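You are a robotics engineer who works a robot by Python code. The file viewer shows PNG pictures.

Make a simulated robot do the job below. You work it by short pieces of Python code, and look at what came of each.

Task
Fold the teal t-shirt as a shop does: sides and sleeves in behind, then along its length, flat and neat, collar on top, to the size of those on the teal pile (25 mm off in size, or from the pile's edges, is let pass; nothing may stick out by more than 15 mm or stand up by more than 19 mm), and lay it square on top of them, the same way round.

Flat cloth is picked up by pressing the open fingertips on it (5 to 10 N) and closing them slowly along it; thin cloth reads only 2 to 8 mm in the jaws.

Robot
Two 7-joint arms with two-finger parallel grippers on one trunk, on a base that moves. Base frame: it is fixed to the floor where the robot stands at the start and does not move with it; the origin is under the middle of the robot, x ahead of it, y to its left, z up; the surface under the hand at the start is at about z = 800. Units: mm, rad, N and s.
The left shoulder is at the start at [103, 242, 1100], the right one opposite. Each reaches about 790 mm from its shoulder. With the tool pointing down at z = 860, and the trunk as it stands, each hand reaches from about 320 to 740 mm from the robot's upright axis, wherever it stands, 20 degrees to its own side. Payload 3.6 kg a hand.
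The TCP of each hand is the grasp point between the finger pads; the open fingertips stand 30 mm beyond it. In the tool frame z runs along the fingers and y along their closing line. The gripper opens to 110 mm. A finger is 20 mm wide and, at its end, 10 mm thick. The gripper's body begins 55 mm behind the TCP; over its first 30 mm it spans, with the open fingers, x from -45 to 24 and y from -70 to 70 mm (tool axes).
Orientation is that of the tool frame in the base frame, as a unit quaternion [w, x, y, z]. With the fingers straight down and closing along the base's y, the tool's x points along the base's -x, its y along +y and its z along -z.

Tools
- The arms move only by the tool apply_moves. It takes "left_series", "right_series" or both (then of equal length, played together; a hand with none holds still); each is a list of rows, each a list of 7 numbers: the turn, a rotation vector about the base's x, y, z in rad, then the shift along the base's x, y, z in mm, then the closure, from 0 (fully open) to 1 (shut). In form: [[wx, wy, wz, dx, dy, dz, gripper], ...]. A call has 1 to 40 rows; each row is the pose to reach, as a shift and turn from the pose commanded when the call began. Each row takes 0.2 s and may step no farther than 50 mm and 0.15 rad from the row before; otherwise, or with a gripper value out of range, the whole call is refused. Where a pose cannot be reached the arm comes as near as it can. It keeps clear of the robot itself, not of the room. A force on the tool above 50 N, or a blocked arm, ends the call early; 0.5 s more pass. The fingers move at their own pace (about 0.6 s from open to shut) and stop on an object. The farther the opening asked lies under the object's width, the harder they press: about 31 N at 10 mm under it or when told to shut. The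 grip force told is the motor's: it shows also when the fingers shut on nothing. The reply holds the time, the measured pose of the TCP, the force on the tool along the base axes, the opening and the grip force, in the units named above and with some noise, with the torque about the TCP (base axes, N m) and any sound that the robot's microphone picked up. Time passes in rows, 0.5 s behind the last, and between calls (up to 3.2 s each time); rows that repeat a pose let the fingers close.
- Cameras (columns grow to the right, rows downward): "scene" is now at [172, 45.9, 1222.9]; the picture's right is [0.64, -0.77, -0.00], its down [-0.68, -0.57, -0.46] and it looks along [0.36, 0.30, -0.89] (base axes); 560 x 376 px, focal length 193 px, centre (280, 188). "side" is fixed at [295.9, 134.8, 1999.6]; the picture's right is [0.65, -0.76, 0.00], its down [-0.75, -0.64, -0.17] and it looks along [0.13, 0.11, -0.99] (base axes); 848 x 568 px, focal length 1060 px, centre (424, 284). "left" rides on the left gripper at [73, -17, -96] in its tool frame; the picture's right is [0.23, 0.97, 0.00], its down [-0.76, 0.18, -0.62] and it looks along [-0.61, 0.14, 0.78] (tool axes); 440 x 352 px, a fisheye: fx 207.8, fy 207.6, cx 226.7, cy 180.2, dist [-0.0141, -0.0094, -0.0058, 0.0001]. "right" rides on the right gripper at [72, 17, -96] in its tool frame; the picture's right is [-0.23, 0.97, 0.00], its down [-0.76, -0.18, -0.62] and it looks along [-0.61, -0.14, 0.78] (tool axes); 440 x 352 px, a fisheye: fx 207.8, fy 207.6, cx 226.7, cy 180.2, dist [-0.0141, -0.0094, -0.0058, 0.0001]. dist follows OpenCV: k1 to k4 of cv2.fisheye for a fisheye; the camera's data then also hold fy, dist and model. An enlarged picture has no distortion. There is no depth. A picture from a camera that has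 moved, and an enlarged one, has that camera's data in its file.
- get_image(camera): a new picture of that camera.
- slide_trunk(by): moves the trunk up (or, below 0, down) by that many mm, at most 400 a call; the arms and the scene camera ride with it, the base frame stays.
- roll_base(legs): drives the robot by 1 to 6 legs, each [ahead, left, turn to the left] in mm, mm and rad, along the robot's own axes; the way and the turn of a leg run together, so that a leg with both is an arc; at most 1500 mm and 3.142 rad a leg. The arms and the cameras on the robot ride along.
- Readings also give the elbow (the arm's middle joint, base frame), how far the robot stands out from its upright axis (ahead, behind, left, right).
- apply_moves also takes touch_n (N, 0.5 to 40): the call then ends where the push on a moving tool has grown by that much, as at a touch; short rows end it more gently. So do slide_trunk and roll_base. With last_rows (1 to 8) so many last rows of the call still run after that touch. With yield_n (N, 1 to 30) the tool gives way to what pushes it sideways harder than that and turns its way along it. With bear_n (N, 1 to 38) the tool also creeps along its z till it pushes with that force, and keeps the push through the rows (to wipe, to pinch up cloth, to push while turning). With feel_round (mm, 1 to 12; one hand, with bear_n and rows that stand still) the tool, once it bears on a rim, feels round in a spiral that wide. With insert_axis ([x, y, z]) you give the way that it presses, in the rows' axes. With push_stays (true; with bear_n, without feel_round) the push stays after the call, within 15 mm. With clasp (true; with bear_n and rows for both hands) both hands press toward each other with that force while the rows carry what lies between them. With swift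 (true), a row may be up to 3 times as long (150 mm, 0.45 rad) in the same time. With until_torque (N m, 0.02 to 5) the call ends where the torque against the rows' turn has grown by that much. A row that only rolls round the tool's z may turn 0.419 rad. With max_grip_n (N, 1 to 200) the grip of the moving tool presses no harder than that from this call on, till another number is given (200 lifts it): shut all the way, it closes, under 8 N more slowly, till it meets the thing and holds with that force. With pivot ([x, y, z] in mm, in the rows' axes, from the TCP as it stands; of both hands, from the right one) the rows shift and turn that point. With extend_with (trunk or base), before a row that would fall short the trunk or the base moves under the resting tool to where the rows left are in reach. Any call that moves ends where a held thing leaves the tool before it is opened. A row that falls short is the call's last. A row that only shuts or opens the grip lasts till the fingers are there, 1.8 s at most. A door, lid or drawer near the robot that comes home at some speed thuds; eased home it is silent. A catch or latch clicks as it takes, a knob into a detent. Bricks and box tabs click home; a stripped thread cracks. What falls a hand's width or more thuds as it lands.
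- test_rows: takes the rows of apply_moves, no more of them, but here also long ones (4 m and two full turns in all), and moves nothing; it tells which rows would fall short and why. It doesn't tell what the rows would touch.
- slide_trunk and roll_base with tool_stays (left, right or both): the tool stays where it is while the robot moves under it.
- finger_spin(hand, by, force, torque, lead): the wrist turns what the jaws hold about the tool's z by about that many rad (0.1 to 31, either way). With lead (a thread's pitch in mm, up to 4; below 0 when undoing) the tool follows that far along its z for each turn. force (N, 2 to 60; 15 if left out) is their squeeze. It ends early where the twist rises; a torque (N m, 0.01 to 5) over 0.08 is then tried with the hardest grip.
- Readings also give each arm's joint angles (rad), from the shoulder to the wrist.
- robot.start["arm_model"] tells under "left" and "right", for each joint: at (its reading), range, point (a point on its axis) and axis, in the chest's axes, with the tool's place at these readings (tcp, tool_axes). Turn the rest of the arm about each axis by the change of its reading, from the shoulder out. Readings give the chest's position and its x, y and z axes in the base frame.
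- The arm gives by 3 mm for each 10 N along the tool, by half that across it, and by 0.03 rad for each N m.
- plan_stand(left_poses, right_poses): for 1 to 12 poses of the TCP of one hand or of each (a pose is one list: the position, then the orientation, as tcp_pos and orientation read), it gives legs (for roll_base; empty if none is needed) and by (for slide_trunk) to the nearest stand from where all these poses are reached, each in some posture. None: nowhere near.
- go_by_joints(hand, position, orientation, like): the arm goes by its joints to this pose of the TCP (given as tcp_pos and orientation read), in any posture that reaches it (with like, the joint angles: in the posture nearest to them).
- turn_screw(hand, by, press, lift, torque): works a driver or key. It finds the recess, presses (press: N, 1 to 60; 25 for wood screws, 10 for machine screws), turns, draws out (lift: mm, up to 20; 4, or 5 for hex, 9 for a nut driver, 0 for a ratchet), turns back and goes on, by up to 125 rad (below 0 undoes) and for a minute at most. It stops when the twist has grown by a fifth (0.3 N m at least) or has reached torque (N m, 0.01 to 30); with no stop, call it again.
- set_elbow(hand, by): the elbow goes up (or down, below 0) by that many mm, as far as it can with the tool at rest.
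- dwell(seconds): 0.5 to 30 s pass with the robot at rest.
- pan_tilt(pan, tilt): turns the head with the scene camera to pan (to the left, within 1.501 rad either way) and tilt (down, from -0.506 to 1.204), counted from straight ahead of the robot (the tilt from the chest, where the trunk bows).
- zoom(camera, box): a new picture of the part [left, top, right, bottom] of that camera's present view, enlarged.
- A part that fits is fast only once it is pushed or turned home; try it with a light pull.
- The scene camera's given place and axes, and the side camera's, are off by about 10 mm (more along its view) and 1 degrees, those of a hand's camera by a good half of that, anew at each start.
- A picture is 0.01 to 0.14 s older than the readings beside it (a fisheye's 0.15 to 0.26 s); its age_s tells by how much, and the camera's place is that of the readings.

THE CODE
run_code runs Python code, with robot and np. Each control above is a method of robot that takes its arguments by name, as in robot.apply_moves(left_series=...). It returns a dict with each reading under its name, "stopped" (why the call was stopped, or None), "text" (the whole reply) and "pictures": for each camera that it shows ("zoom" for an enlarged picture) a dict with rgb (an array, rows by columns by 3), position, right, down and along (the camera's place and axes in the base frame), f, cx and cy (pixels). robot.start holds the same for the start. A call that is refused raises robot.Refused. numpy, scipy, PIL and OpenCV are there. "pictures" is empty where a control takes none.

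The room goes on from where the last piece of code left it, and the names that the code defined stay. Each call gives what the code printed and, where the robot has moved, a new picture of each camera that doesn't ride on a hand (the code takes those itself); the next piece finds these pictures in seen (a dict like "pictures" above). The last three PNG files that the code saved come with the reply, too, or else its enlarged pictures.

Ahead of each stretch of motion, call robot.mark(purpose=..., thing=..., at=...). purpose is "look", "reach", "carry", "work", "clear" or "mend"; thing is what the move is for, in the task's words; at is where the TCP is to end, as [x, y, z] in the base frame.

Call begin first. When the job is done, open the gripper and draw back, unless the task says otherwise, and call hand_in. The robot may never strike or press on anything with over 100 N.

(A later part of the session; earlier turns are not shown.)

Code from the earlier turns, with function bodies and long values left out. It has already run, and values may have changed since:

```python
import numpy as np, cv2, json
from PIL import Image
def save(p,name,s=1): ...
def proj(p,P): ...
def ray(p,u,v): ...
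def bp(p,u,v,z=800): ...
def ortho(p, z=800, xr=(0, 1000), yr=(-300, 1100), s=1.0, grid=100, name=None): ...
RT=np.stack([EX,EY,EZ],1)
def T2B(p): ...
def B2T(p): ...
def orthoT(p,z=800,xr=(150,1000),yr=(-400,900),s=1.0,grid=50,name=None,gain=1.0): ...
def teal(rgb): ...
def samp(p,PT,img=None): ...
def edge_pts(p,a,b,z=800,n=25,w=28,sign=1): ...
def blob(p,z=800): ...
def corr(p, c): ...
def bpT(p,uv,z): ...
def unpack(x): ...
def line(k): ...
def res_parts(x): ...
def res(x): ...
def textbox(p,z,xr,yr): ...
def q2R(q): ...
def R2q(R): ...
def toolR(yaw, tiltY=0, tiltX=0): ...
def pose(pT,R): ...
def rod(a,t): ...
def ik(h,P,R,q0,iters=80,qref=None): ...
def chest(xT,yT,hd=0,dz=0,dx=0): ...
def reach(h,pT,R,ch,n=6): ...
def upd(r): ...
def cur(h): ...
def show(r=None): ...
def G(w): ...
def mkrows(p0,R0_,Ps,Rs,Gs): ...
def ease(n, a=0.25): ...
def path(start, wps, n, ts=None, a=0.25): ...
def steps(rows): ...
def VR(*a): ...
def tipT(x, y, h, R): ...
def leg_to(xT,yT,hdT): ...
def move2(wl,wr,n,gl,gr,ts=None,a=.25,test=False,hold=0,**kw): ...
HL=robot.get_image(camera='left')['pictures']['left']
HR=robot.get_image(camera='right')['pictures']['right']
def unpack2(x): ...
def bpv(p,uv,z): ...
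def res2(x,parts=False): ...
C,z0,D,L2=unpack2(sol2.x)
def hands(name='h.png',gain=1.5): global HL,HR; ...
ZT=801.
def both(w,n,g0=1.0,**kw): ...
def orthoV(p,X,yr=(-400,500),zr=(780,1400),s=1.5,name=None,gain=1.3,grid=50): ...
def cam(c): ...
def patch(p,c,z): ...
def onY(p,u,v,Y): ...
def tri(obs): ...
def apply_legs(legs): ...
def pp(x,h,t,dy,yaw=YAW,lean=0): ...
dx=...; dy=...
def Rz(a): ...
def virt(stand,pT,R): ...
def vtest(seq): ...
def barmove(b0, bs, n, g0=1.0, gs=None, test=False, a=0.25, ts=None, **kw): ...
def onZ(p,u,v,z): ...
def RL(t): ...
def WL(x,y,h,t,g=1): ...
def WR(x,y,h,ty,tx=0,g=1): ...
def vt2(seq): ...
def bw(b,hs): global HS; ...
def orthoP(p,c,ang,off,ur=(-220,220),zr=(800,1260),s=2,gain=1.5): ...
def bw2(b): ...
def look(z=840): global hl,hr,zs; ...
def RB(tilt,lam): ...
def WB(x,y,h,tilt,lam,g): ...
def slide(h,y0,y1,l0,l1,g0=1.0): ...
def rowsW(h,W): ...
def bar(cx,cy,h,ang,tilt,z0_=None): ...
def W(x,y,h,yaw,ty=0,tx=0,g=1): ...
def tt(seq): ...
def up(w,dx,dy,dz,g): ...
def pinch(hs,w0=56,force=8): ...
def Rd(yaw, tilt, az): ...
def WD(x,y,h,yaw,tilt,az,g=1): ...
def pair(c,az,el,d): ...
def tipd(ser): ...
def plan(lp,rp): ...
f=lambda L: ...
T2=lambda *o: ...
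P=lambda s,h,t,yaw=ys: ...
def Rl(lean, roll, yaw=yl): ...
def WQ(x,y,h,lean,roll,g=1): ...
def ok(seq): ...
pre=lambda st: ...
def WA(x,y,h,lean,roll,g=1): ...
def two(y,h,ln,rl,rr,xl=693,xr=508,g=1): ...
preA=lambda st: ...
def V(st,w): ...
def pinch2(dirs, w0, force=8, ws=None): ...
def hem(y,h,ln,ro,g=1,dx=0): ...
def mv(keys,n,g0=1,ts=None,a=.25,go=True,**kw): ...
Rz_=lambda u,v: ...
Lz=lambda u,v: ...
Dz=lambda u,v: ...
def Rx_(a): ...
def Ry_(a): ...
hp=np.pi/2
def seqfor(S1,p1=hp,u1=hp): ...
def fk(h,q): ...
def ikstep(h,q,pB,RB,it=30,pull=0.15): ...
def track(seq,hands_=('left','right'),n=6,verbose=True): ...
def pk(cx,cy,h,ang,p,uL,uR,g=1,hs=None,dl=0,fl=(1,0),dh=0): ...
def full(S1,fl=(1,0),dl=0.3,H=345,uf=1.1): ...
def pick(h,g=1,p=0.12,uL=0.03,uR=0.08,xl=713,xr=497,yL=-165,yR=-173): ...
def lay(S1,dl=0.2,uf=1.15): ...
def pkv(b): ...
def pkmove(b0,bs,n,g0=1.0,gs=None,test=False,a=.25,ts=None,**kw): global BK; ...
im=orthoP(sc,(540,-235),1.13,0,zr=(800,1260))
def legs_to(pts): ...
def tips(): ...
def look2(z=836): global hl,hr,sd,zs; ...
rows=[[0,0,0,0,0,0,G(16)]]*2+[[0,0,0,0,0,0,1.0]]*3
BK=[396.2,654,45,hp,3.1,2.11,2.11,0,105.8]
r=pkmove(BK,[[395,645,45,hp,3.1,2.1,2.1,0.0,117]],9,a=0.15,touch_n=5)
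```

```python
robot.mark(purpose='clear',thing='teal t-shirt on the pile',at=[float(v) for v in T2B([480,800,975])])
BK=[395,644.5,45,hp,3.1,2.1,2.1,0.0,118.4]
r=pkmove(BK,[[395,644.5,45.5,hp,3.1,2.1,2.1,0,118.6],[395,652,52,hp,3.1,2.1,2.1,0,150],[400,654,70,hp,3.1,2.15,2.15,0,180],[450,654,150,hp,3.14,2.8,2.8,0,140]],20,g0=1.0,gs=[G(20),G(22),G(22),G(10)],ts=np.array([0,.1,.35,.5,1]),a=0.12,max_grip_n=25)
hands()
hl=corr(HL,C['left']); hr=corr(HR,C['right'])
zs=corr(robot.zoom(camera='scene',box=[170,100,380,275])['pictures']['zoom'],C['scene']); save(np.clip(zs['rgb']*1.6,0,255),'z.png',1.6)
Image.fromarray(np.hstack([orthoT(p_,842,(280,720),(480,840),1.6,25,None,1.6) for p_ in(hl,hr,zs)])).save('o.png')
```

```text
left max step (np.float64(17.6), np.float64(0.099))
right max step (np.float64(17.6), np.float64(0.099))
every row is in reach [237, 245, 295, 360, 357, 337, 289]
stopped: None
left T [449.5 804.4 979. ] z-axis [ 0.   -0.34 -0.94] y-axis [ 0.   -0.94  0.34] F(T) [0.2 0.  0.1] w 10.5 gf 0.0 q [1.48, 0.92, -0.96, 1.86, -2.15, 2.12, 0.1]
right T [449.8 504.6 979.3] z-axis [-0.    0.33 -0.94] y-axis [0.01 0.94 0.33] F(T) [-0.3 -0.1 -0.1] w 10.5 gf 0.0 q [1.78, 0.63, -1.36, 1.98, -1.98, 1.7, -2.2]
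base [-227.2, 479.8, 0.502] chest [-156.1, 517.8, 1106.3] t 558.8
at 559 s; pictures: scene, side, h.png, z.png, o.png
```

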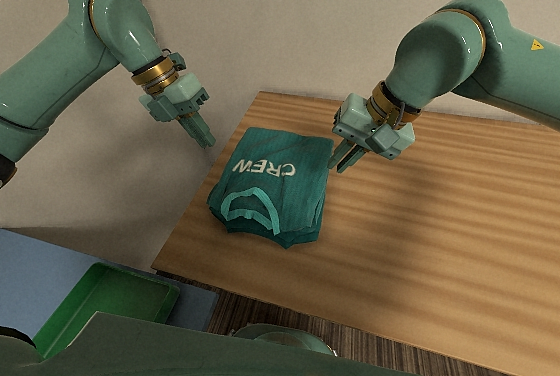

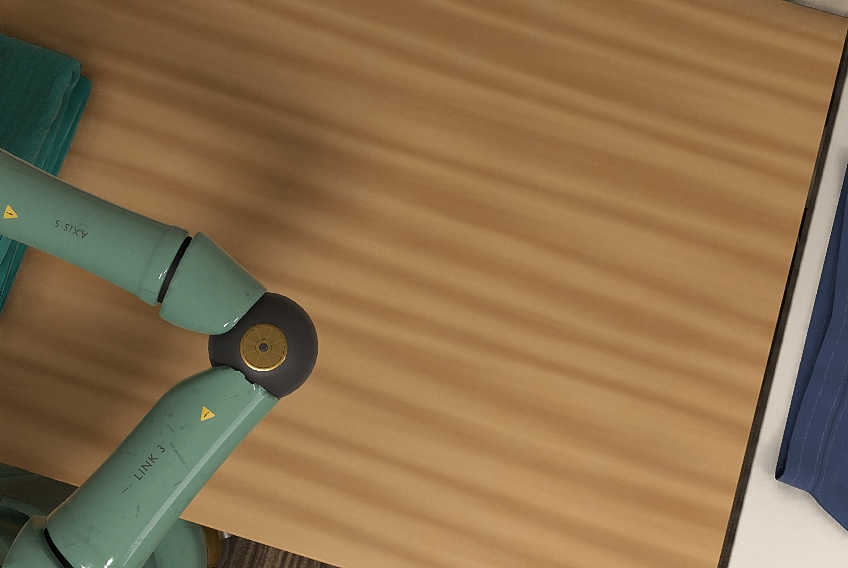

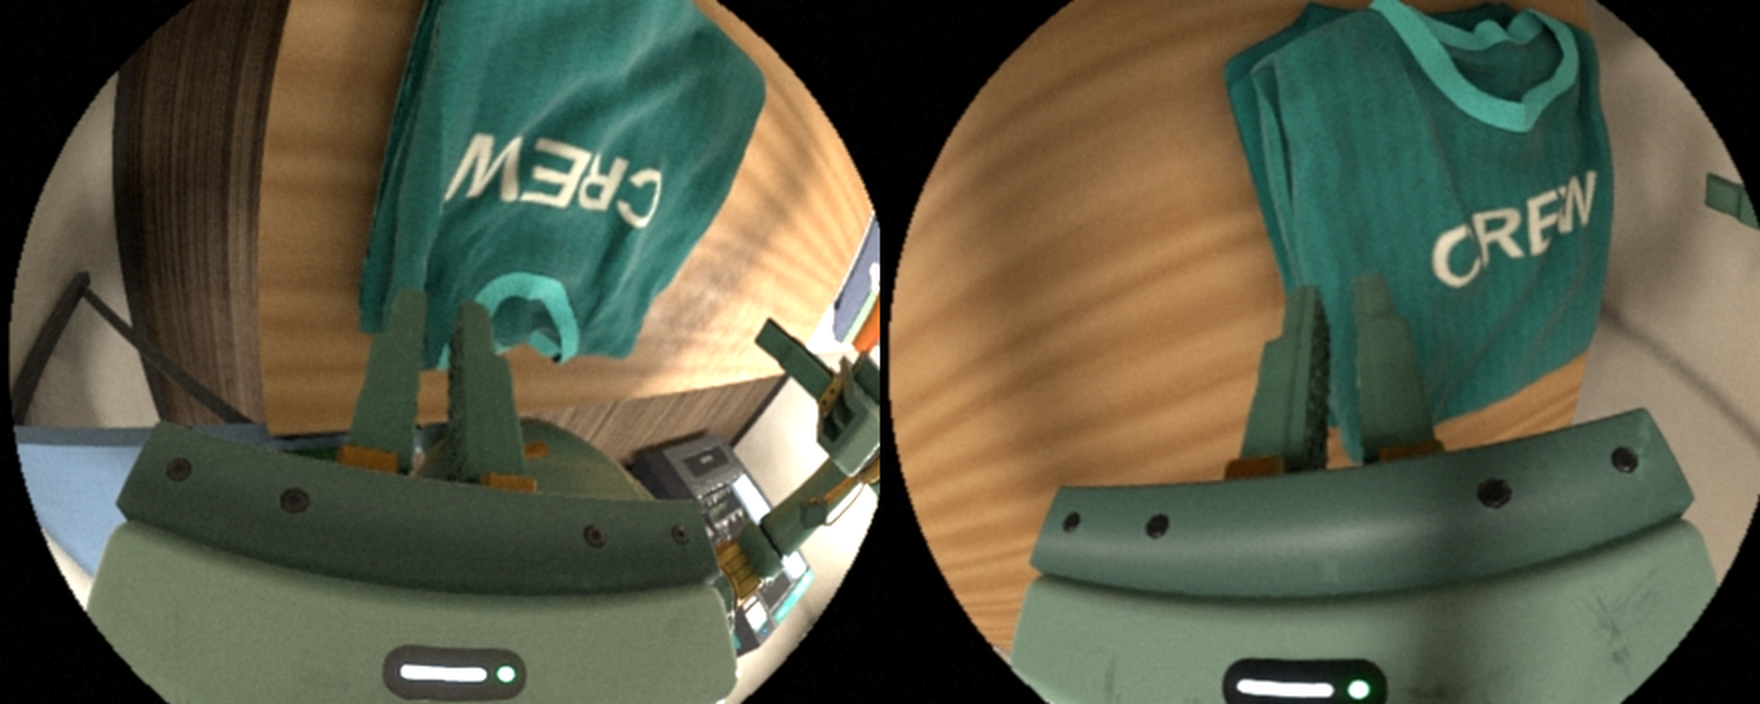

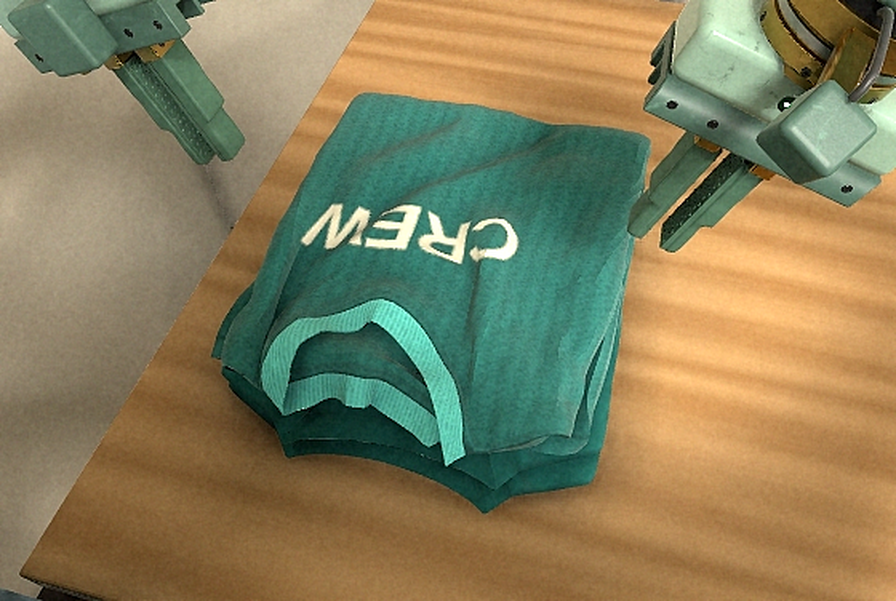

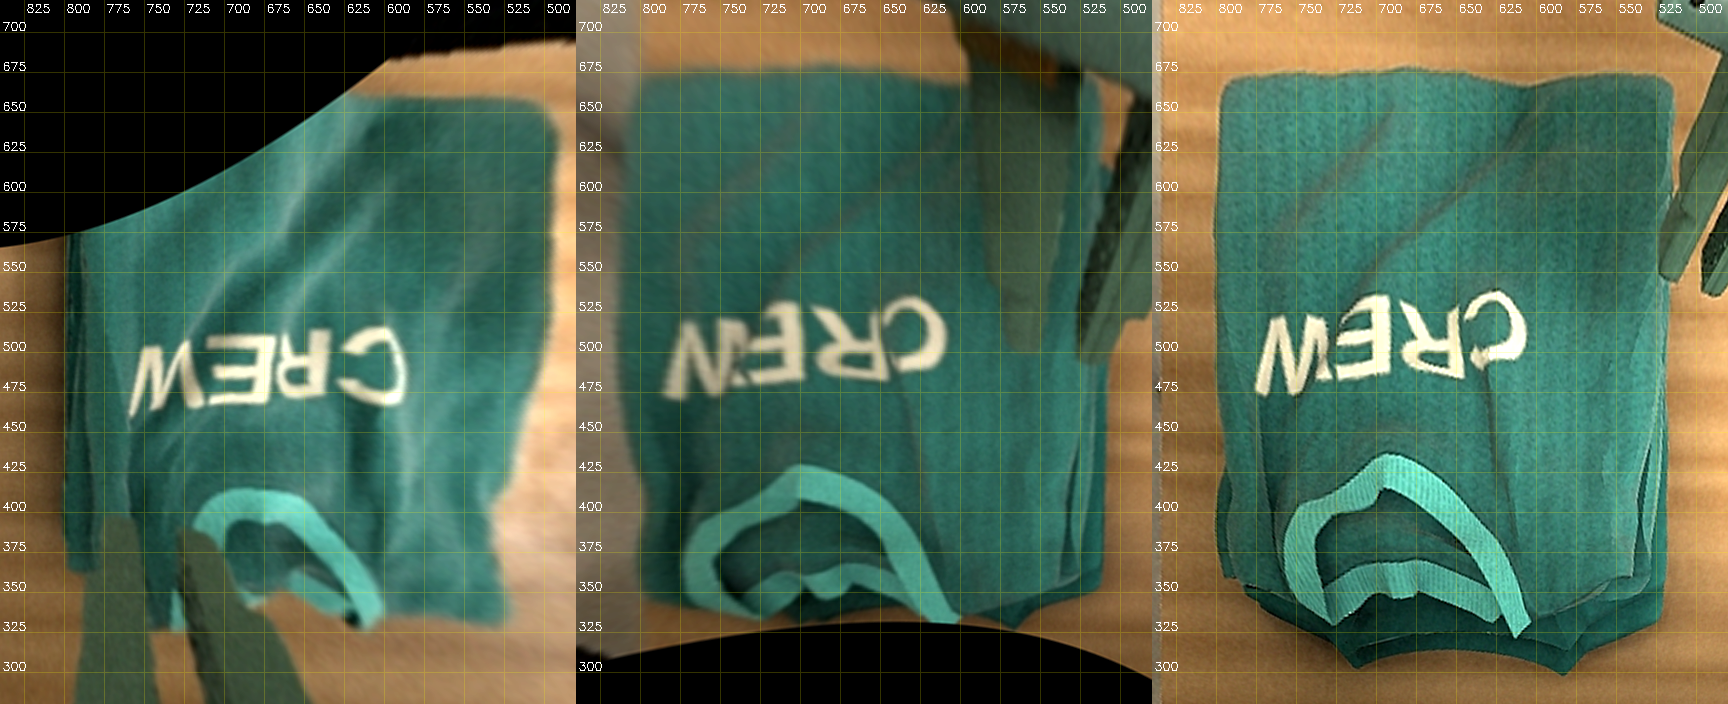

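```python
def boxfor(p,pts,pad=6):
    u,v=proj(p,np.array([T2B(q) for q in pts])); H,Wd=p['rgb'].shape[:2]
    ok_=u>-1e3; u=u[ok_]; v=v[ok_]
    return [int(max(0,u.min()-pad)),int(max(0,v.min()-pad)),int(min(Wd,u.max()+pad)),int(min(H,v.max()+pad))]
def zooms(camn,xr=(300,690),yr=(500,810),nx=2,ny=2,z=840):
    p=robot.get_image(camera=camn)['pictures'][camn]; out=[]
    xs=np.linspace(*xr,nx+1); ys=np.linspace(*yr,ny+1)
    for i in range(nx):
        for j in range(ny):
            pts=[(x,y,zz) for x in(xs[i]-10,xs[i+1]+10) for y in(ys[j]-10,ys[j+1]+10) for zz in(z-20,z+20)]
            try:
                b=boxfor(p,pts,2)
                if b[2]-b[0]<20 or b[3]-b[1]<20: continue
                q=robot.zoom(camera=camn,box=b)['pictures']['zoom']; out.append((p,q,b))
            except Exception as e: print(camn,i,j,e)
    return out
ZL=zooms('left'); ZR=zooms('right'); ZS=zooms('scene')
for Z in(ZL,ZR,ZS):
    for p,q,b in Z: print(b,q['rgb'].shape,round(q['f']),np.round(q['along'],2),np.round(p['along'],2),q['cx'],q['cy'])
save(np.clip(ZL[0][1]['rgb']*1.5,0,255),'a.png'); save(np.clip(ZR[0][1]['rgb']*1.5,0,255),'b.png'); save(np.clip(ZS[0][1]['rgb']*1.5,0,255),'c.png')
```

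```text
[245, 70, 371, 204] (440, 440, 3) 491 [-0.4  -0.6  -0.69] [-0.4  -0.6  -0.69] -43.8 370.1
[160, 47, 319, 212] (440, 440, 3) 441 [-0.4  -0.6  -0.69] [-0.4  -0.6  -0.69] 180.2 366.6
[283, 0, 398, 119] (440, 440, 3) 237 [-0.4  -0.6  -0.69] [-0.4  -0.6  -0.69] -68.2 507.8
[173, 0, 351, 99] (440, 440, 3) 295 [-0.4  -0.6  -0.69] [-0.4  -0.6  -0.69] 111.9 519.4
[130, 0, 314, 168] (440, 440, 3) 308 [ 0.51  0.35 -0.79] [ 0.51  0.35 -0.79] 234.4 447.8
[255, 0, 373, 127] (440, 440, 3) 220 [ 0.51  0.35 -0.79] [ 0.51  0.35 -0.79] -31.0 470.7
[181, 99, 313, 254] (440, 440, 3) 523 [ 0.51  0.35 -0.79] [ 0.51  0.35 -0.79] 158.7 231.6
[282, 84, 374, 219] (440, 440, 3) 504 [ 0.51  0.35 -0.79] [ 0.51  0.35 -0.79] -95.8 322.1
[241, 162, 341, 270] (376, 560, 3) 670 [ 0.46  0.36 -0.81] [ 0.46  0.36 -0.81] 241.7 90.5
[172, 151, 281, 252] (376, 560, 3) 717 [ 0.46  0.36 -0.81] [ 0.46  0.36 -0.81] 479.2 137.7
[268, 118, 346, 194] (376, 560, 3) 953 [ 0.46  0.36 -0.81] [ 0.46  0.36 -0.81] 146.4 346.3
[212, 111, 296, 182] (376, 560, 3) 1020 [ 0.46  0.36 -0.81] [ 0.46  0.36 -0.81] 417.7 407.8
at 559 s; pictures: a.png, b.png, c.png
```

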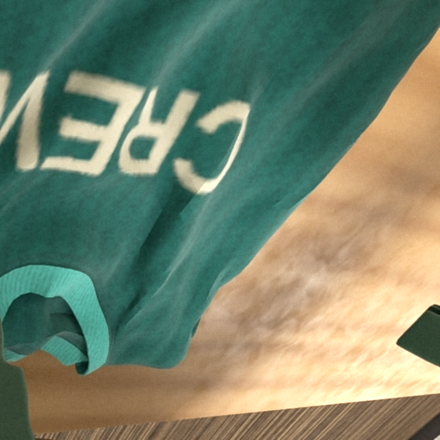

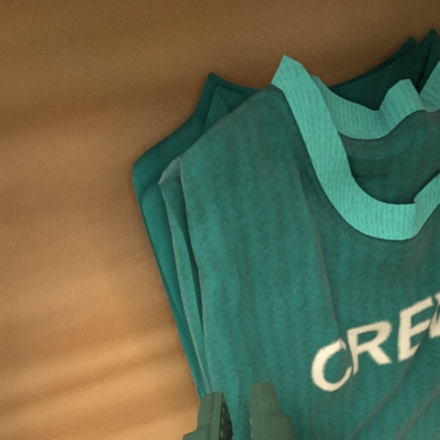

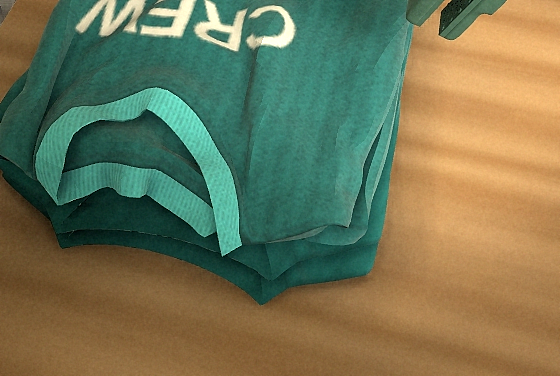

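```python
def mosaic(Z,cn,z,xr,yr,s):
    H=int((xr[1]-xr[0])*s); Wd=int((yr[1]-yr[0])*s)
    X,Y=np.meshgrid(xr[1]-(np.arange(H)+.5)/s, yr[1]-(np.arange(Wd)+.5)/s, indexing='ij')
    Zz=np.full_like(X,z) if np.isscalar(z) else z
    P=np.stack([X,Y,Zz],-1)@RT.T
    out=np.zeros((H,Wd,3),np.float32); best=np.zeros((H,Wd),np.float32)
    for p,q,b in Z:
        qq=corr(q,C[cn]); u,v=proj(qq,P); h_,w_=q['rgb'].shape[:2]
        m=np.minimum(np.minimum(u,w_-u),np.minimum(v,h_-v)); wgt=np.where(m>2,q['f']*np.clip(m/12,0,1),0)
        im=cv2.remap(np.ascontiguousarray(q['rgb']).astype(np.float32),(u-.5).astype(np.float32),(v-.5).astype(np.float32),cv2.INTER_LINEAR)
        k=wgt>best; out[k]=im[k]; best[k]=wgt[k]
    return out,best>0
def grab(cams=('left','right','scene')):
    return {c:zooms(c,xr=(290,700),yr=(490,820),nx=4,ny=3) for c in cams}
ZZ=grab()
XR_,YR_=(270,710),(470,840)
ms=[mosaic(ZZ[c],c,850,XR_,YR_,1.6)[0] for c in('left','right','scene')]
save(np.clip(np.hstack(ms)*1.6,0,255),'o.png')
def hp_(im,s=1.6):
    g=np.log(im[...,1]+5); g=cv2.GaussianBlur(g,(0,0),0.9)-cv2.GaussianBlur(g,(0,0),5); 
    return g/np.sqrt(cv2.GaussianBlur(g*g,(0,0),8)+1e-5)
save(np.clip(np.hstack([hp_(m) for m in ms])*50+128,0,255),'p.png')
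for c in ZZ: print(c,B2T(ZZ[c][0][0]['position']))
```

```text
left [ 522.46865688  852.89668341 1063.8       ]
right [ 377.55863256  489.36812216 1074.6       ]
scene [ 174.29087722  560.68599957 1235.4       ]
at 559 s; pictures: o.png, p.png
```

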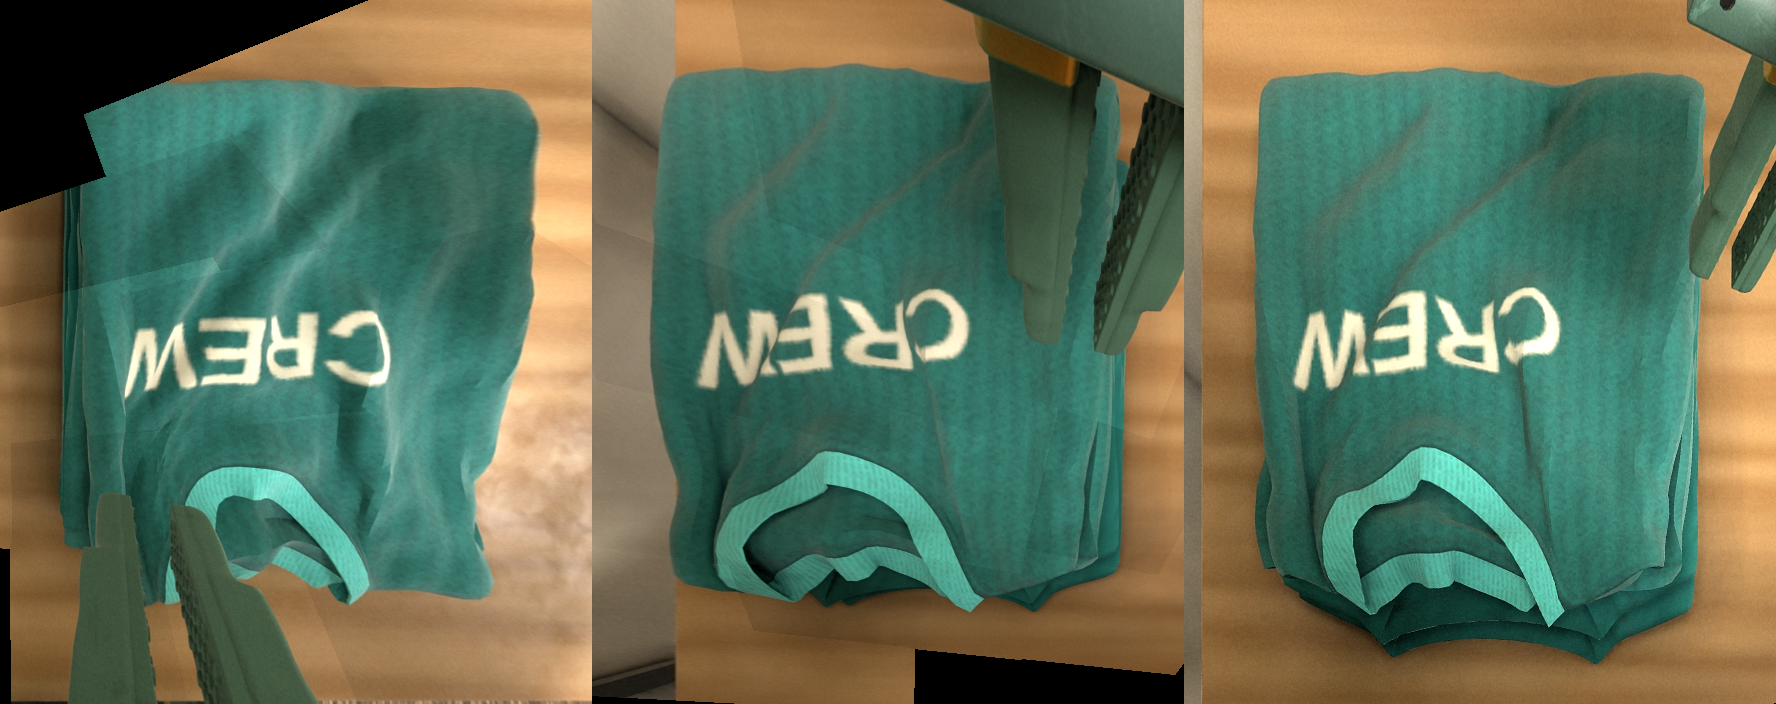

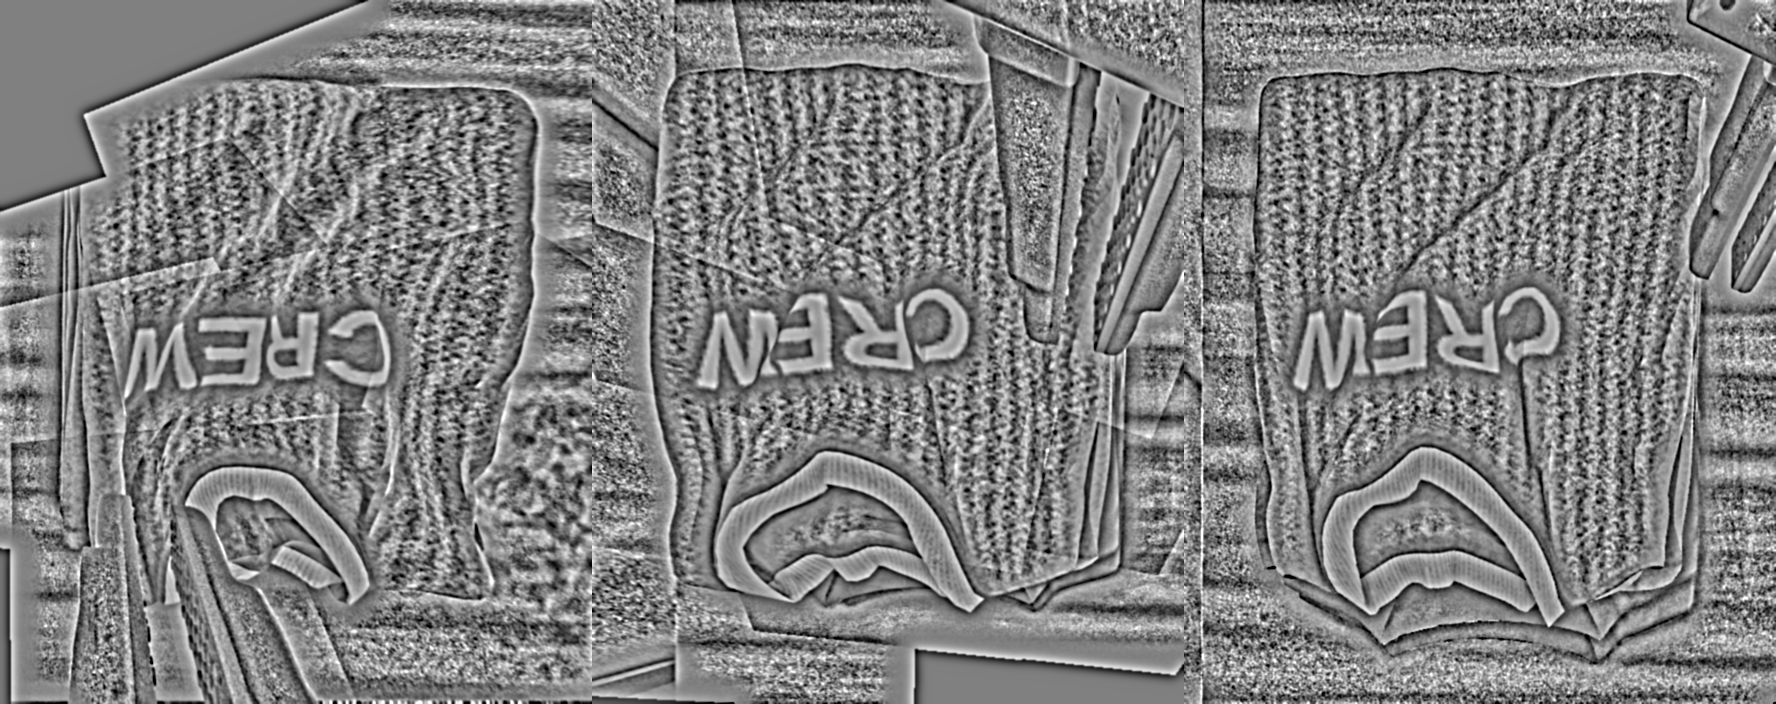

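```python
def feat(Z,cn,z,xr,yr,s=1.2,off=(0,0)):
    H=int((xr[1]-xr[0])*s); Wd=int((yr[1]-yr[0])*s)
    X,Y=np.meshgrid(xr[1]-(np.arange(H)+.5)/s+off[0], yr[1]-(np.arange(Wd)+.5)/s+off[1], indexing='ij')
    P=np.stack([X,Y,np.full_like(X,z)],-1)@RT.T
    acc=np.zeros((H,Wd),np.float32); ws=np.zeros((H,Wd),np.float32)
    for p,q,b in Z:
        if 'lg' not in q: q['lg']=np.log(q['rgb'].astype(np.float32)@np.array([.2,.5,.3],np.float32)+5); q['cq']=corr(q,C[cn])
        u,v=proj(q['cq'],P); h_,w_=q['lg'].shape
        m=np.minimum(np.minimum(u,w_-u),np.minimum(v,h_-v))
        if m.max()<3: continue
        wgt=((q['f']/500)**3*np.clip((m-3)/20,0,1)).astype(np.float32)
        im=cv2.remap(q['lg'],(u-.5).astype(np.float32),(v-.5).astype(np.float32),cv2.INTER_LINEAR,borderMode=cv2.BORDER_REPLICATE)
        g=cv2.GaussianBlur(im,(0,0),0.8)-cv2.GaussianBlur(im,(0,0),3.0)
        acc+=g*wgt; ws+=wgt
    g=acc/np.maximum(ws,1e-9)
    return g/np.sqrt(cv2.GaussianBlur(g*g,(0,0),4)+2e-5)*(ws>0)
import time; t0=time.time()
ZS_=np.arange(815,895,2.0); S_=1.2
def volumes(ZZ,zs=ZS_): return {c:np.array([feat(ZZ[c],c,z,XR_,YR_,S_) for z in zs]) for c in ZZ}
VOL=volumes(ZZ); print(time.time()-t0)
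def sh(v,dx,dy): # sample at +dx,+dy (mm)
    M=np.float32([[1,0,dy*S_],[0,1,dx*S_]]); return np.array([cv2.warpAffine(a,M,(a.shape[1],a.shape[0])) for a in v])
def ncc(a,b,sg=7): return np.array([cv2.GaussianBlur(x*y,(0,0),sg) for x,y in zip(a,b)])
def msk(x0,x1,y0,y1): return np.s_[int((XR_[1]-x1)*S_):int((XR_[1]-x0)*S_),int((YR_[1]-y1)*S_):int((YR_[1]-y0)*S_)]
m=msk(430,620,600,760)
for c,d in(('left',(0.78,-0.63)),('right',(0.85,0.53))):
    res=[]
    for t in np.arange(-10,10.1,1.5):
        n=ncc(sh(VOL[c],d[0]*t,d[1]*t),VOL['scene']); res.append((t,round(float(n.max(0)[m].mean()),3),float(np.median(ZS_[n.argmax(0)][m]))))
    print(c,res)
```

```text
8.43971872329712
left [(np.float64(-10.0), 0.293, 859.0), (np.float64(-8.5), 0.295, 859.0), (np.float64(-7.0), 0.294, 859.0), (np.float64(-5.5), 0.299, 859.0), (np.float64(-4.0), 0.317, 857.0), (np.float64(-2.5), 0.34, 857.0), (np.float64(-1.0), 0.334, 857.0), (np.float64(0.5), 0.301, 859.0), (np.float64(2.0), 0.305, 859.0), (np.float64(3.5), 0.302, 861.0), (np.float64(5.0), 0.301, 859.0), (np.float64(6.5), 0.303, 857.0), (np.float64(8.0), 0.305, 861.0), (np.float64(9.5), 0.309, 861.0)]
right [(np.float64(-10.0), 0.288, 863.0), (np.float64(-8.5), 0.295, 863.0), (np.float64(-7.0), 0.314, 859.0), (np.float64(-5.5), 0.322, 855.0), (np.float64(-4.0), 0.316, 857.0), (np.float64(-2.5), 0.341, 855.0), (np.float64(-1.0), 0.439, 851.0), (np.float64(0.5), 0.495, 851.0), (np.float64(2.0), 0.428, 851.0), (np.float64(3.5), 0.327, 859.0), (np.float64(5.0), 0.307, 867.0), (np.float64(6.5), 0.306, 867.0), (np.float64(8.0), 0.311, 861.0), (np.float64(9.5), 0.296, 861.0)]
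at 559 s; pictures: none, as the robot has not moved
```

```python
import matplotlib
from matplotlib import cm
VR=sh(VOL['right'],0.43,0.27)
nR=ncc(VR,VOL['scene'],6)
# full 2D offset of left so that it agrees with right+scene
best=[]
for dx in np.arange(-9,9.1,1.5):
    for dy in np.arange(-9,9.1,1.5):
        a=np.roll(VOL['left'],(int(round(dx*S_)),int(round(dy*S_))),(1,2))
        k=nR.argmax(0); ii,jj=np.indices(k.shape)
        best.append((float((a[k,ii,jj]*(VOL['scene'][k,ii,jj]+VR[k,ii,jj]))[m].mean()),dx,dy))
best.sort(reverse=True); print(best[:5])
dx,dy=best[0][1:]; VL=sh(VOL['left'],dx,dy)
tot=nR+0.7*ncc(VL,VOL['scene'],6)+0.5*ncc(VL,VR,6)
def hmap(tot,name,bg=None,zs=ZS_):
    tot=np.array([cv2.GaussianBlur(t,(0,0),1) for t in tot]); Hm=cv2.medianBlur(zs[tot.argmax(0)].astype(np.float32),5)-ZT; conf=tot.max(0)
    im=(matplotlib.colormaps['turbo'](np.clip((Hm-20)/60,0,1))[...,:3]*255).astype(np.uint8)
    im=cv2.resize(im,None,fx=2/S_,fy=2/S_,interpolation=cv2.INTER_NEAREST)
    if bg is not None: im=cv2.addWeighted(im,.7,cv2.resize(bg,(im.shape[1],im.shape[0])),.4,0)
    for x in range(325,700,25):
        for y in range(525,810,25):
            i,j=int((XR_[1]-x)*S_),int((YR_[1]-y)*S_); cv2.putText(im,str(int(Hm[i,j])),(int((YR_[1]-y)*2)-9,int((XR_[1]-x)*2)+5),0,.45,(0,0,0),1,cv2.LINE_AA)
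        cv2.putText(im,str(x),(2,int((XR_[1]-x)*2)+5),0,.45,(255,255,255),1)
    for y in range(525,810,25): cv2.putText(im,str(y),(int((YR_[1]-y)*2)-12,14),0,.45,(255,255,255),1)
    if name: Image.fromarray(im).save(name)
    return Hm,conf,im
Hm,conf,im=hmap(tot,None)
bg=np.clip(mosaic(ZZ['scene'],'scene',cv2.resize(cv2.GaussianBlur(Hm,(0,0),4),(740,880))+ZT,XR_,YR_,2)[0]*1.6,0,255).astype(np.uint8)
Image.fromarray(np.hstack([im,bg])).save('o.png')
# table zero
zt=np.arange(785,820,1.0); VT=volumes({c:ZZ[c] for c in('right','scene')},zt)
n=ncc(sh(VT['right'],0.43,0.27),VT['scene'],3)
for reg in[(380,500,472,500),(272,290,520,700),(300,380,472,500)]:
    mm=msk(*reg); pr=n[(slice(None),)+mm].mean((1,2)); print(reg,zt[pr.argmax()],np.round(pr.max(),2))
```

```text
Traceback (most recent call last):
  File "code207", line 1, in <module>
    import matplotlib
ModuleNotFoundError: No module named 'matplotlib'
at 559 s; pictures: none, as the robot has not moved
```

```python
VR=sh(VOL['right'],0.43,0.27)
nR=ncc(VR,VOL['scene'],6)
best=[]; k=nR.argmax(0); ii,jj=np.indices(k.shape); ref=(VOL['scene'][k,ii,jj]+VR[k,ii,jj])
for dx in np.arange(-10,10.1,1/S_):
    for dy in np.arange(-10,10.1,1/S_):
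        a=VOL['left'][k,np.clip(ii-int(round(dx*S_)),0,k.shape[0]-1),np.clip(jj-int(round(dy*S_)),0,k.shape[1]-1)]
        best.append((round(float((a*ref)[m].mean()),3),round(dx,1),round(dy,1)))
best.sort(reverse=True); print(best[:5])
dx,dy=best[0][1:]; VL=sh(VOL['left'],dx,dy)
tot=nR+0.7*ncc(VL,VOL['scene'],6)+0.5*ncc(VL,VR,6)
def hmap(tot,zs=ZS_):
    Hm=cv2.medianBlur(zs[tot.argmax(0)].astype(np.float32),5)-ZT; conf=tot.max(0)
    im=cv2.applyColorMap((np.clip((Hm-20)/60,0,1)*255).astype(np.uint8),cv2.COLORMAP_TURBO)[...,::-1].copy()
    im=cv2.resize(im,None,fx=2/S_,fy=2/S_,interpolation=cv2.INTER_NEAREST)
    for x in range(325,700,25):
        for y in range(525,810,25):
            i,j=int((XR_[1]-x)*S_),int((YR_[1]-y)*S_); cv2.putText(im,str(int(Hm[i,j])),(int((YR_[1]-y)*2)-9,int((XR_[1]-x)*2)+5),0,.45,(0,0,0),1,cv2.LINE_AA)
        cv2.putText(im,str(x),(2,int((XR_[1]-x)*2)+5),0,.45,(255,255,255),1)
    for y in range(525,810,25): cv2.putText(im,str(y),(int((YR_[1]-y)*2)-12,14),0,.45,(255,255,255),1)
    return Hm,conf,im
Hm,conf,im=hmap(tot)
bg=np.clip(mosaic(ZZ['scene'],'scene',850,XR_,YR_,2)[0]*1.6,0,255).astype(np.uint8)
Image.fromarray(np.hstack([im,bg])).save('o.png')
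zt=np.arange(785,820,1.0); VT=volumes({c:ZZ[c] for c in('right','scene')},zt)
n=ncc(sh(VT['right'],0.43,0.27),VT['scene'],3)
for reg in[(380,500,472,500),(272,290,520,700),(300,380,472,500)]:
    mm=msk(*reg); pr=n[(slice(None),)+mm].mean((1,2)); print(reg,zt[pr.argmax()],np.round(pr.max(),2))
```

```text
[(0.47, np.float64(-8.3), np.float64(-6.7)), (0.451, np.float64(-7.5), np.float64(-6.7)), (0.432, np.float64(-7.5), np.float64(-5.8)), (0.431, np.float64(-8.3), np.float64(-7.5)), (0.427, np.float64(-8.3), np.float64(-5.8))]
(380, 500, 472, 500) 791.0 0.3
(272, 290, 520, 700) 792.0 0.12
(300, 380, 472, 500) 791.0 0.28
at 559 s; pictures: o.png
```

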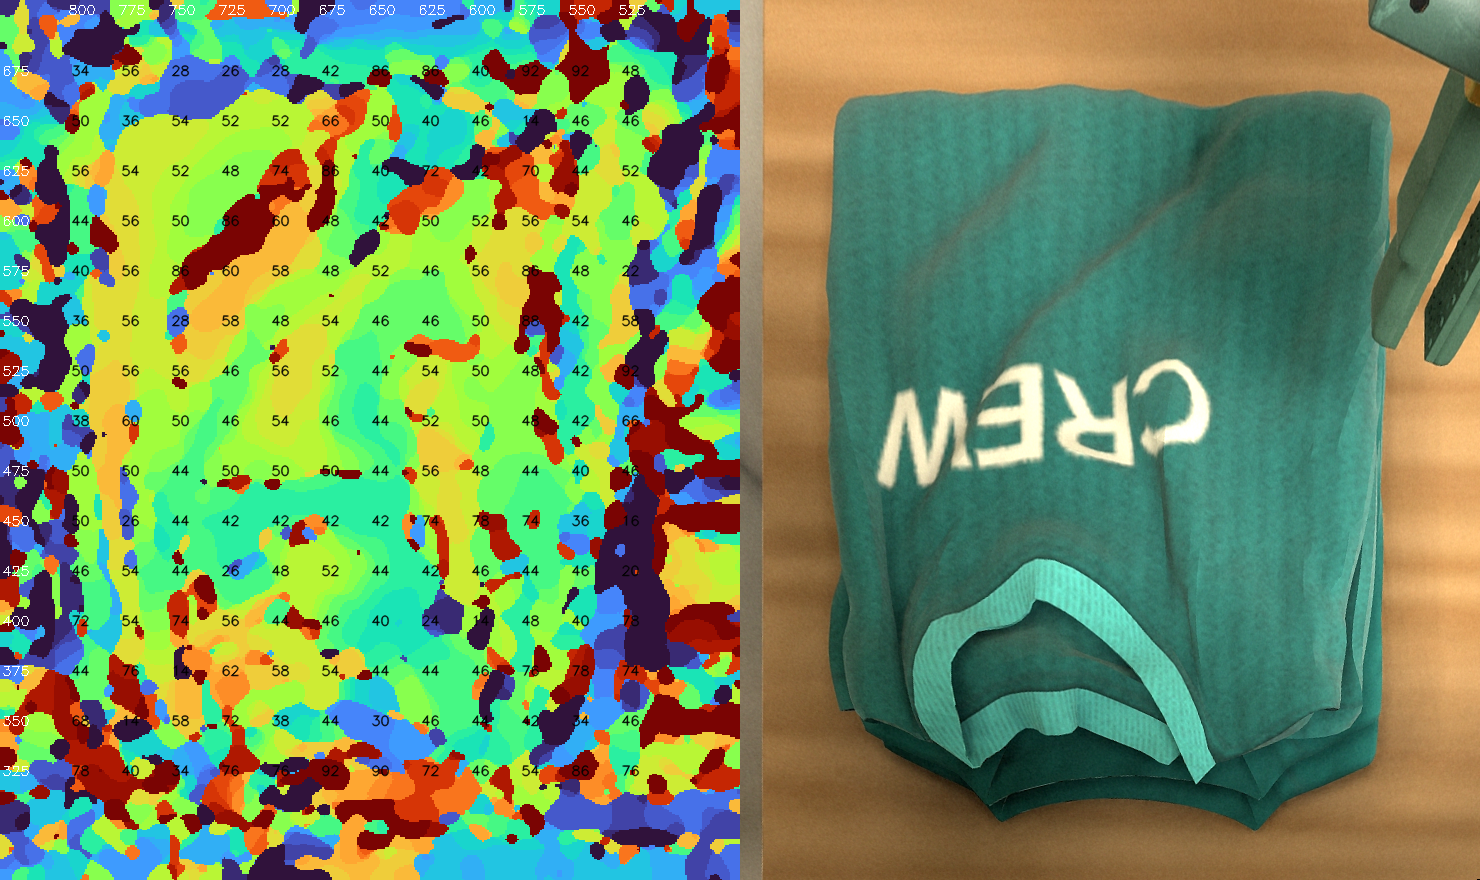

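```python
out=[]
for z in(800,812,824):
    row=[np.clip(mosaic(ZZ[c],c,z,(280,400),(490,690),4)[0]*2.2,0,255).astype(np.uint8) for c in('right','scene')]
    for im_ in row:
        for y in range(500,690,25): cv2.line(im_,((690-y)*4,0),((690-y)*4,480),(255,255,0),1); cv2.putText(im_,str(y),((690-y)*4+2,12),0,.4,(255,255,255),1)
        for x in range(300,400,25): cv2.line(im_,(0,(400-x)*4),(800,(400-x)*4),(255,255,0),1); cv2.putText(im_,str(x),(2,(400-x)*4-2),0,.4,(255,255,255),1)
    out.append(np.hstack(row))
Image.fromarray(np.vstack(out[:2])).save('o.png')
q=robot.zoom(camera='left',box=[160,40,240,185])['pictures']['zoom']; save(np.clip(q['rgb']*2,0,255),'a.png',2)
q=robot.zoom(camera='side',box=[0,20,150,200])['pictures']['zoom']; save(np.clip(q['rgb']*2,0,255),'b.png',1.2)
```

```text
at 559 s; pictures: o.png, a.png, b.png
```

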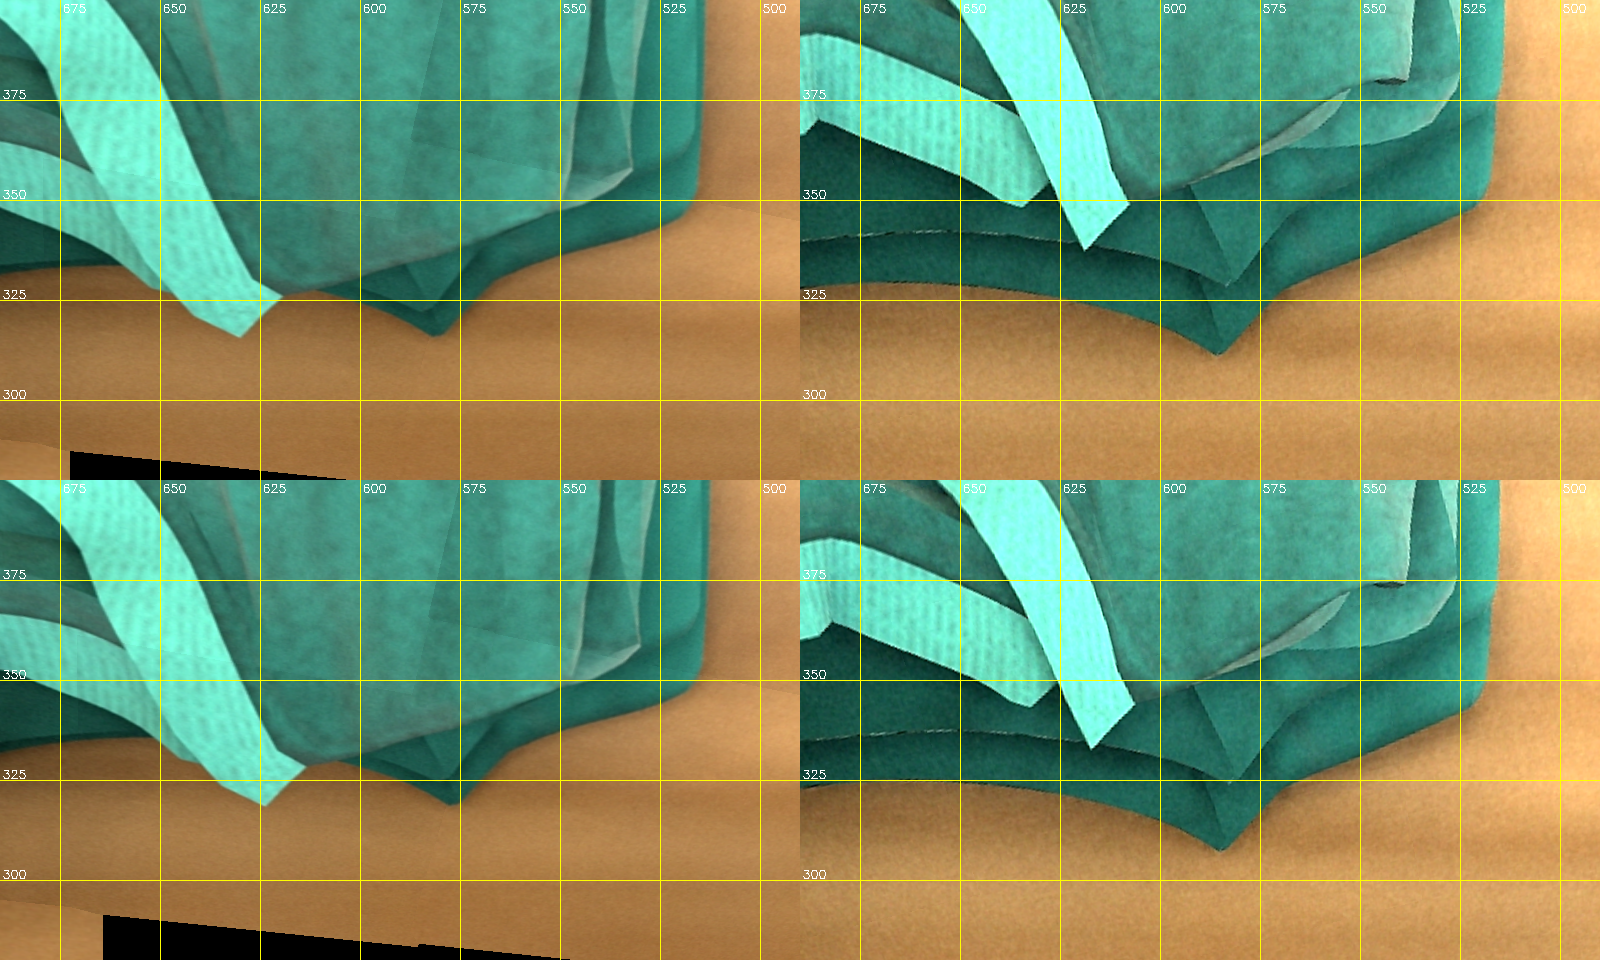

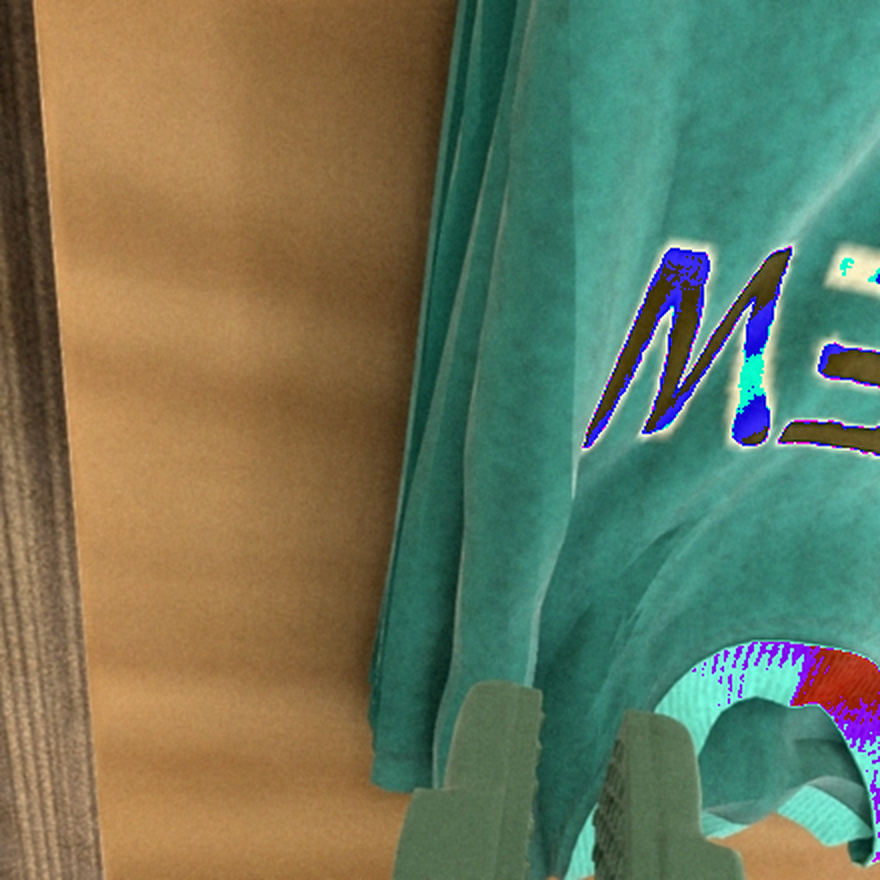

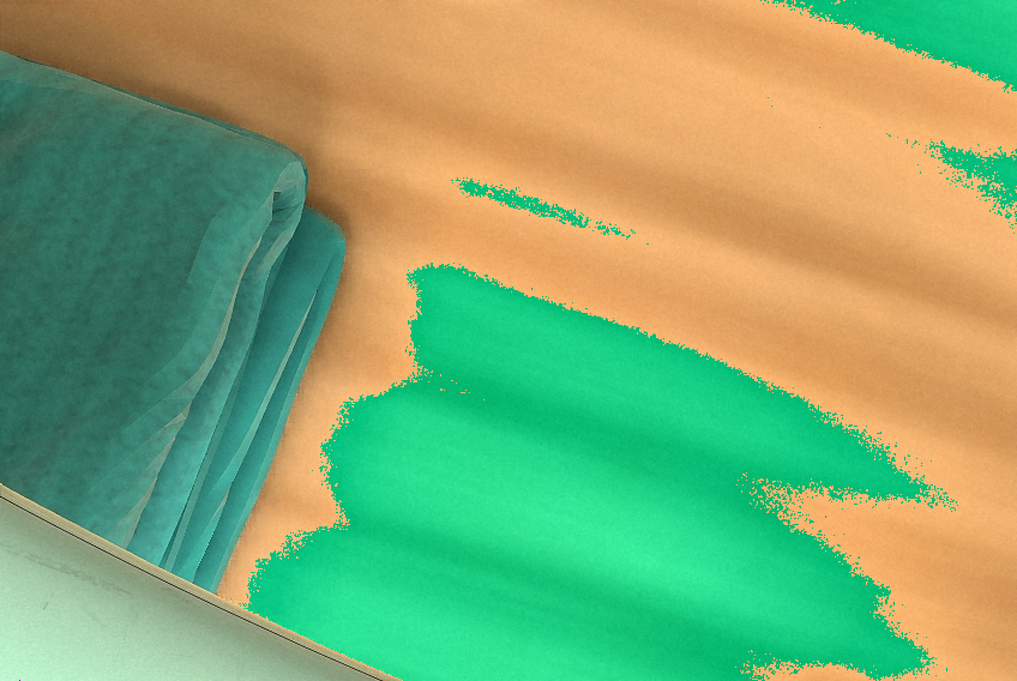

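```python
def sgm(cost,P1=0.12,P2=1.5):
    tot=np.zeros_like(cost); K=cost.shape[0]
    for ax in(1,2):
        c=np.moveaxis(cost,ax,0)
        for rev in(0,1):
            cc=c[::-1] if rev else c; L=np.empty_like(cc); L[0]=cc[0]
            for i in range(1,len(cc)):
                p=L[i-1]; mn=p.min(0); t=np.minimum(p,mn+P2)
                for d in(1,2):
                    t[d:]=np.minimum(t[d:],p[:-d]+P1*d*d); t[:-d]=np.minimum(t[:-d],p[d:]+P1*d*d)
                L[i]=cc[i]+t-mn
            tot+=np.moveaxis(L[::-1] if rev else L,0,ax)
    return tot
def surf(VS,VR,VL,zs=ZS_,g=10):
    t=ncc(VR,VS,3)+0.7*ncc(VL,VS,3)+0.5*ncc(VL,VR,3)
    t=t[:,::2,::2]; S=sgm((1-t).astype(np.float32),0.5,6.0)
    Hm=cv2.medianBlur(zs[S.argmin(0)].astype(np.float32),5)-ZT+g
    return cv2.resize(Hm,(VS.shape[2],VS.shape[1]),interpolation=cv2.INTER_NEAREST)
def drawH(Hm,ZZ,name='o.png',g=10,lo=30,hi=80):
    Hb=cv2.resize(cv2.GaussianBlur(Hm,(0,0),1.5),(740,880))
    bg=np.clip(mosaic(ZZ['scene'],'scene',cv2.GaussianBlur(Hb,(0,0),12)+ZT-g,XR_,YR_,2)[0]*1.6,0,255).astype(np.uint8)
    im=cv2.applyColorMap((np.clip((Hb-lo)/(hi-lo),0,1)*255).astype(np.uint8),cv2.COLORMAP_TURBO)[...,::-1].copy()
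    for x in range(325,700,25):
        for y in range(525,810,25):
            i,j=int((XR_[1]-x)*2),int((YR_[1]-y)*2); cv2.putText(im,str(int(round(Hb[i,j]))),(j-9,i+5),0,.45,(0,0,0),1,cv2.LINE_AA); cv2.circle(bg,(j,i),1,(255,255,0),-1)
        for q in(im,bg): cv2.putText(q,str(x),(2,int((XR_[1]-x)*2)+5),0,.45,(255,255,255),1)
    for y in range(525,810,25):
        for q in(im,bg): cv2.putText(q,str(y),(int((YR_[1]-y)*2)-12,14),0,.45,(255,255,255),1)
    Image.fromarray(np.hstack([im,bg])).save(name)
Hm=surf(VOL['scene'],VR,VL); drawH(Hm,ZZ); H1=Hm.copy(); ZZ1=ZZ
```

```text
at 559 s; pictures: o.png
```

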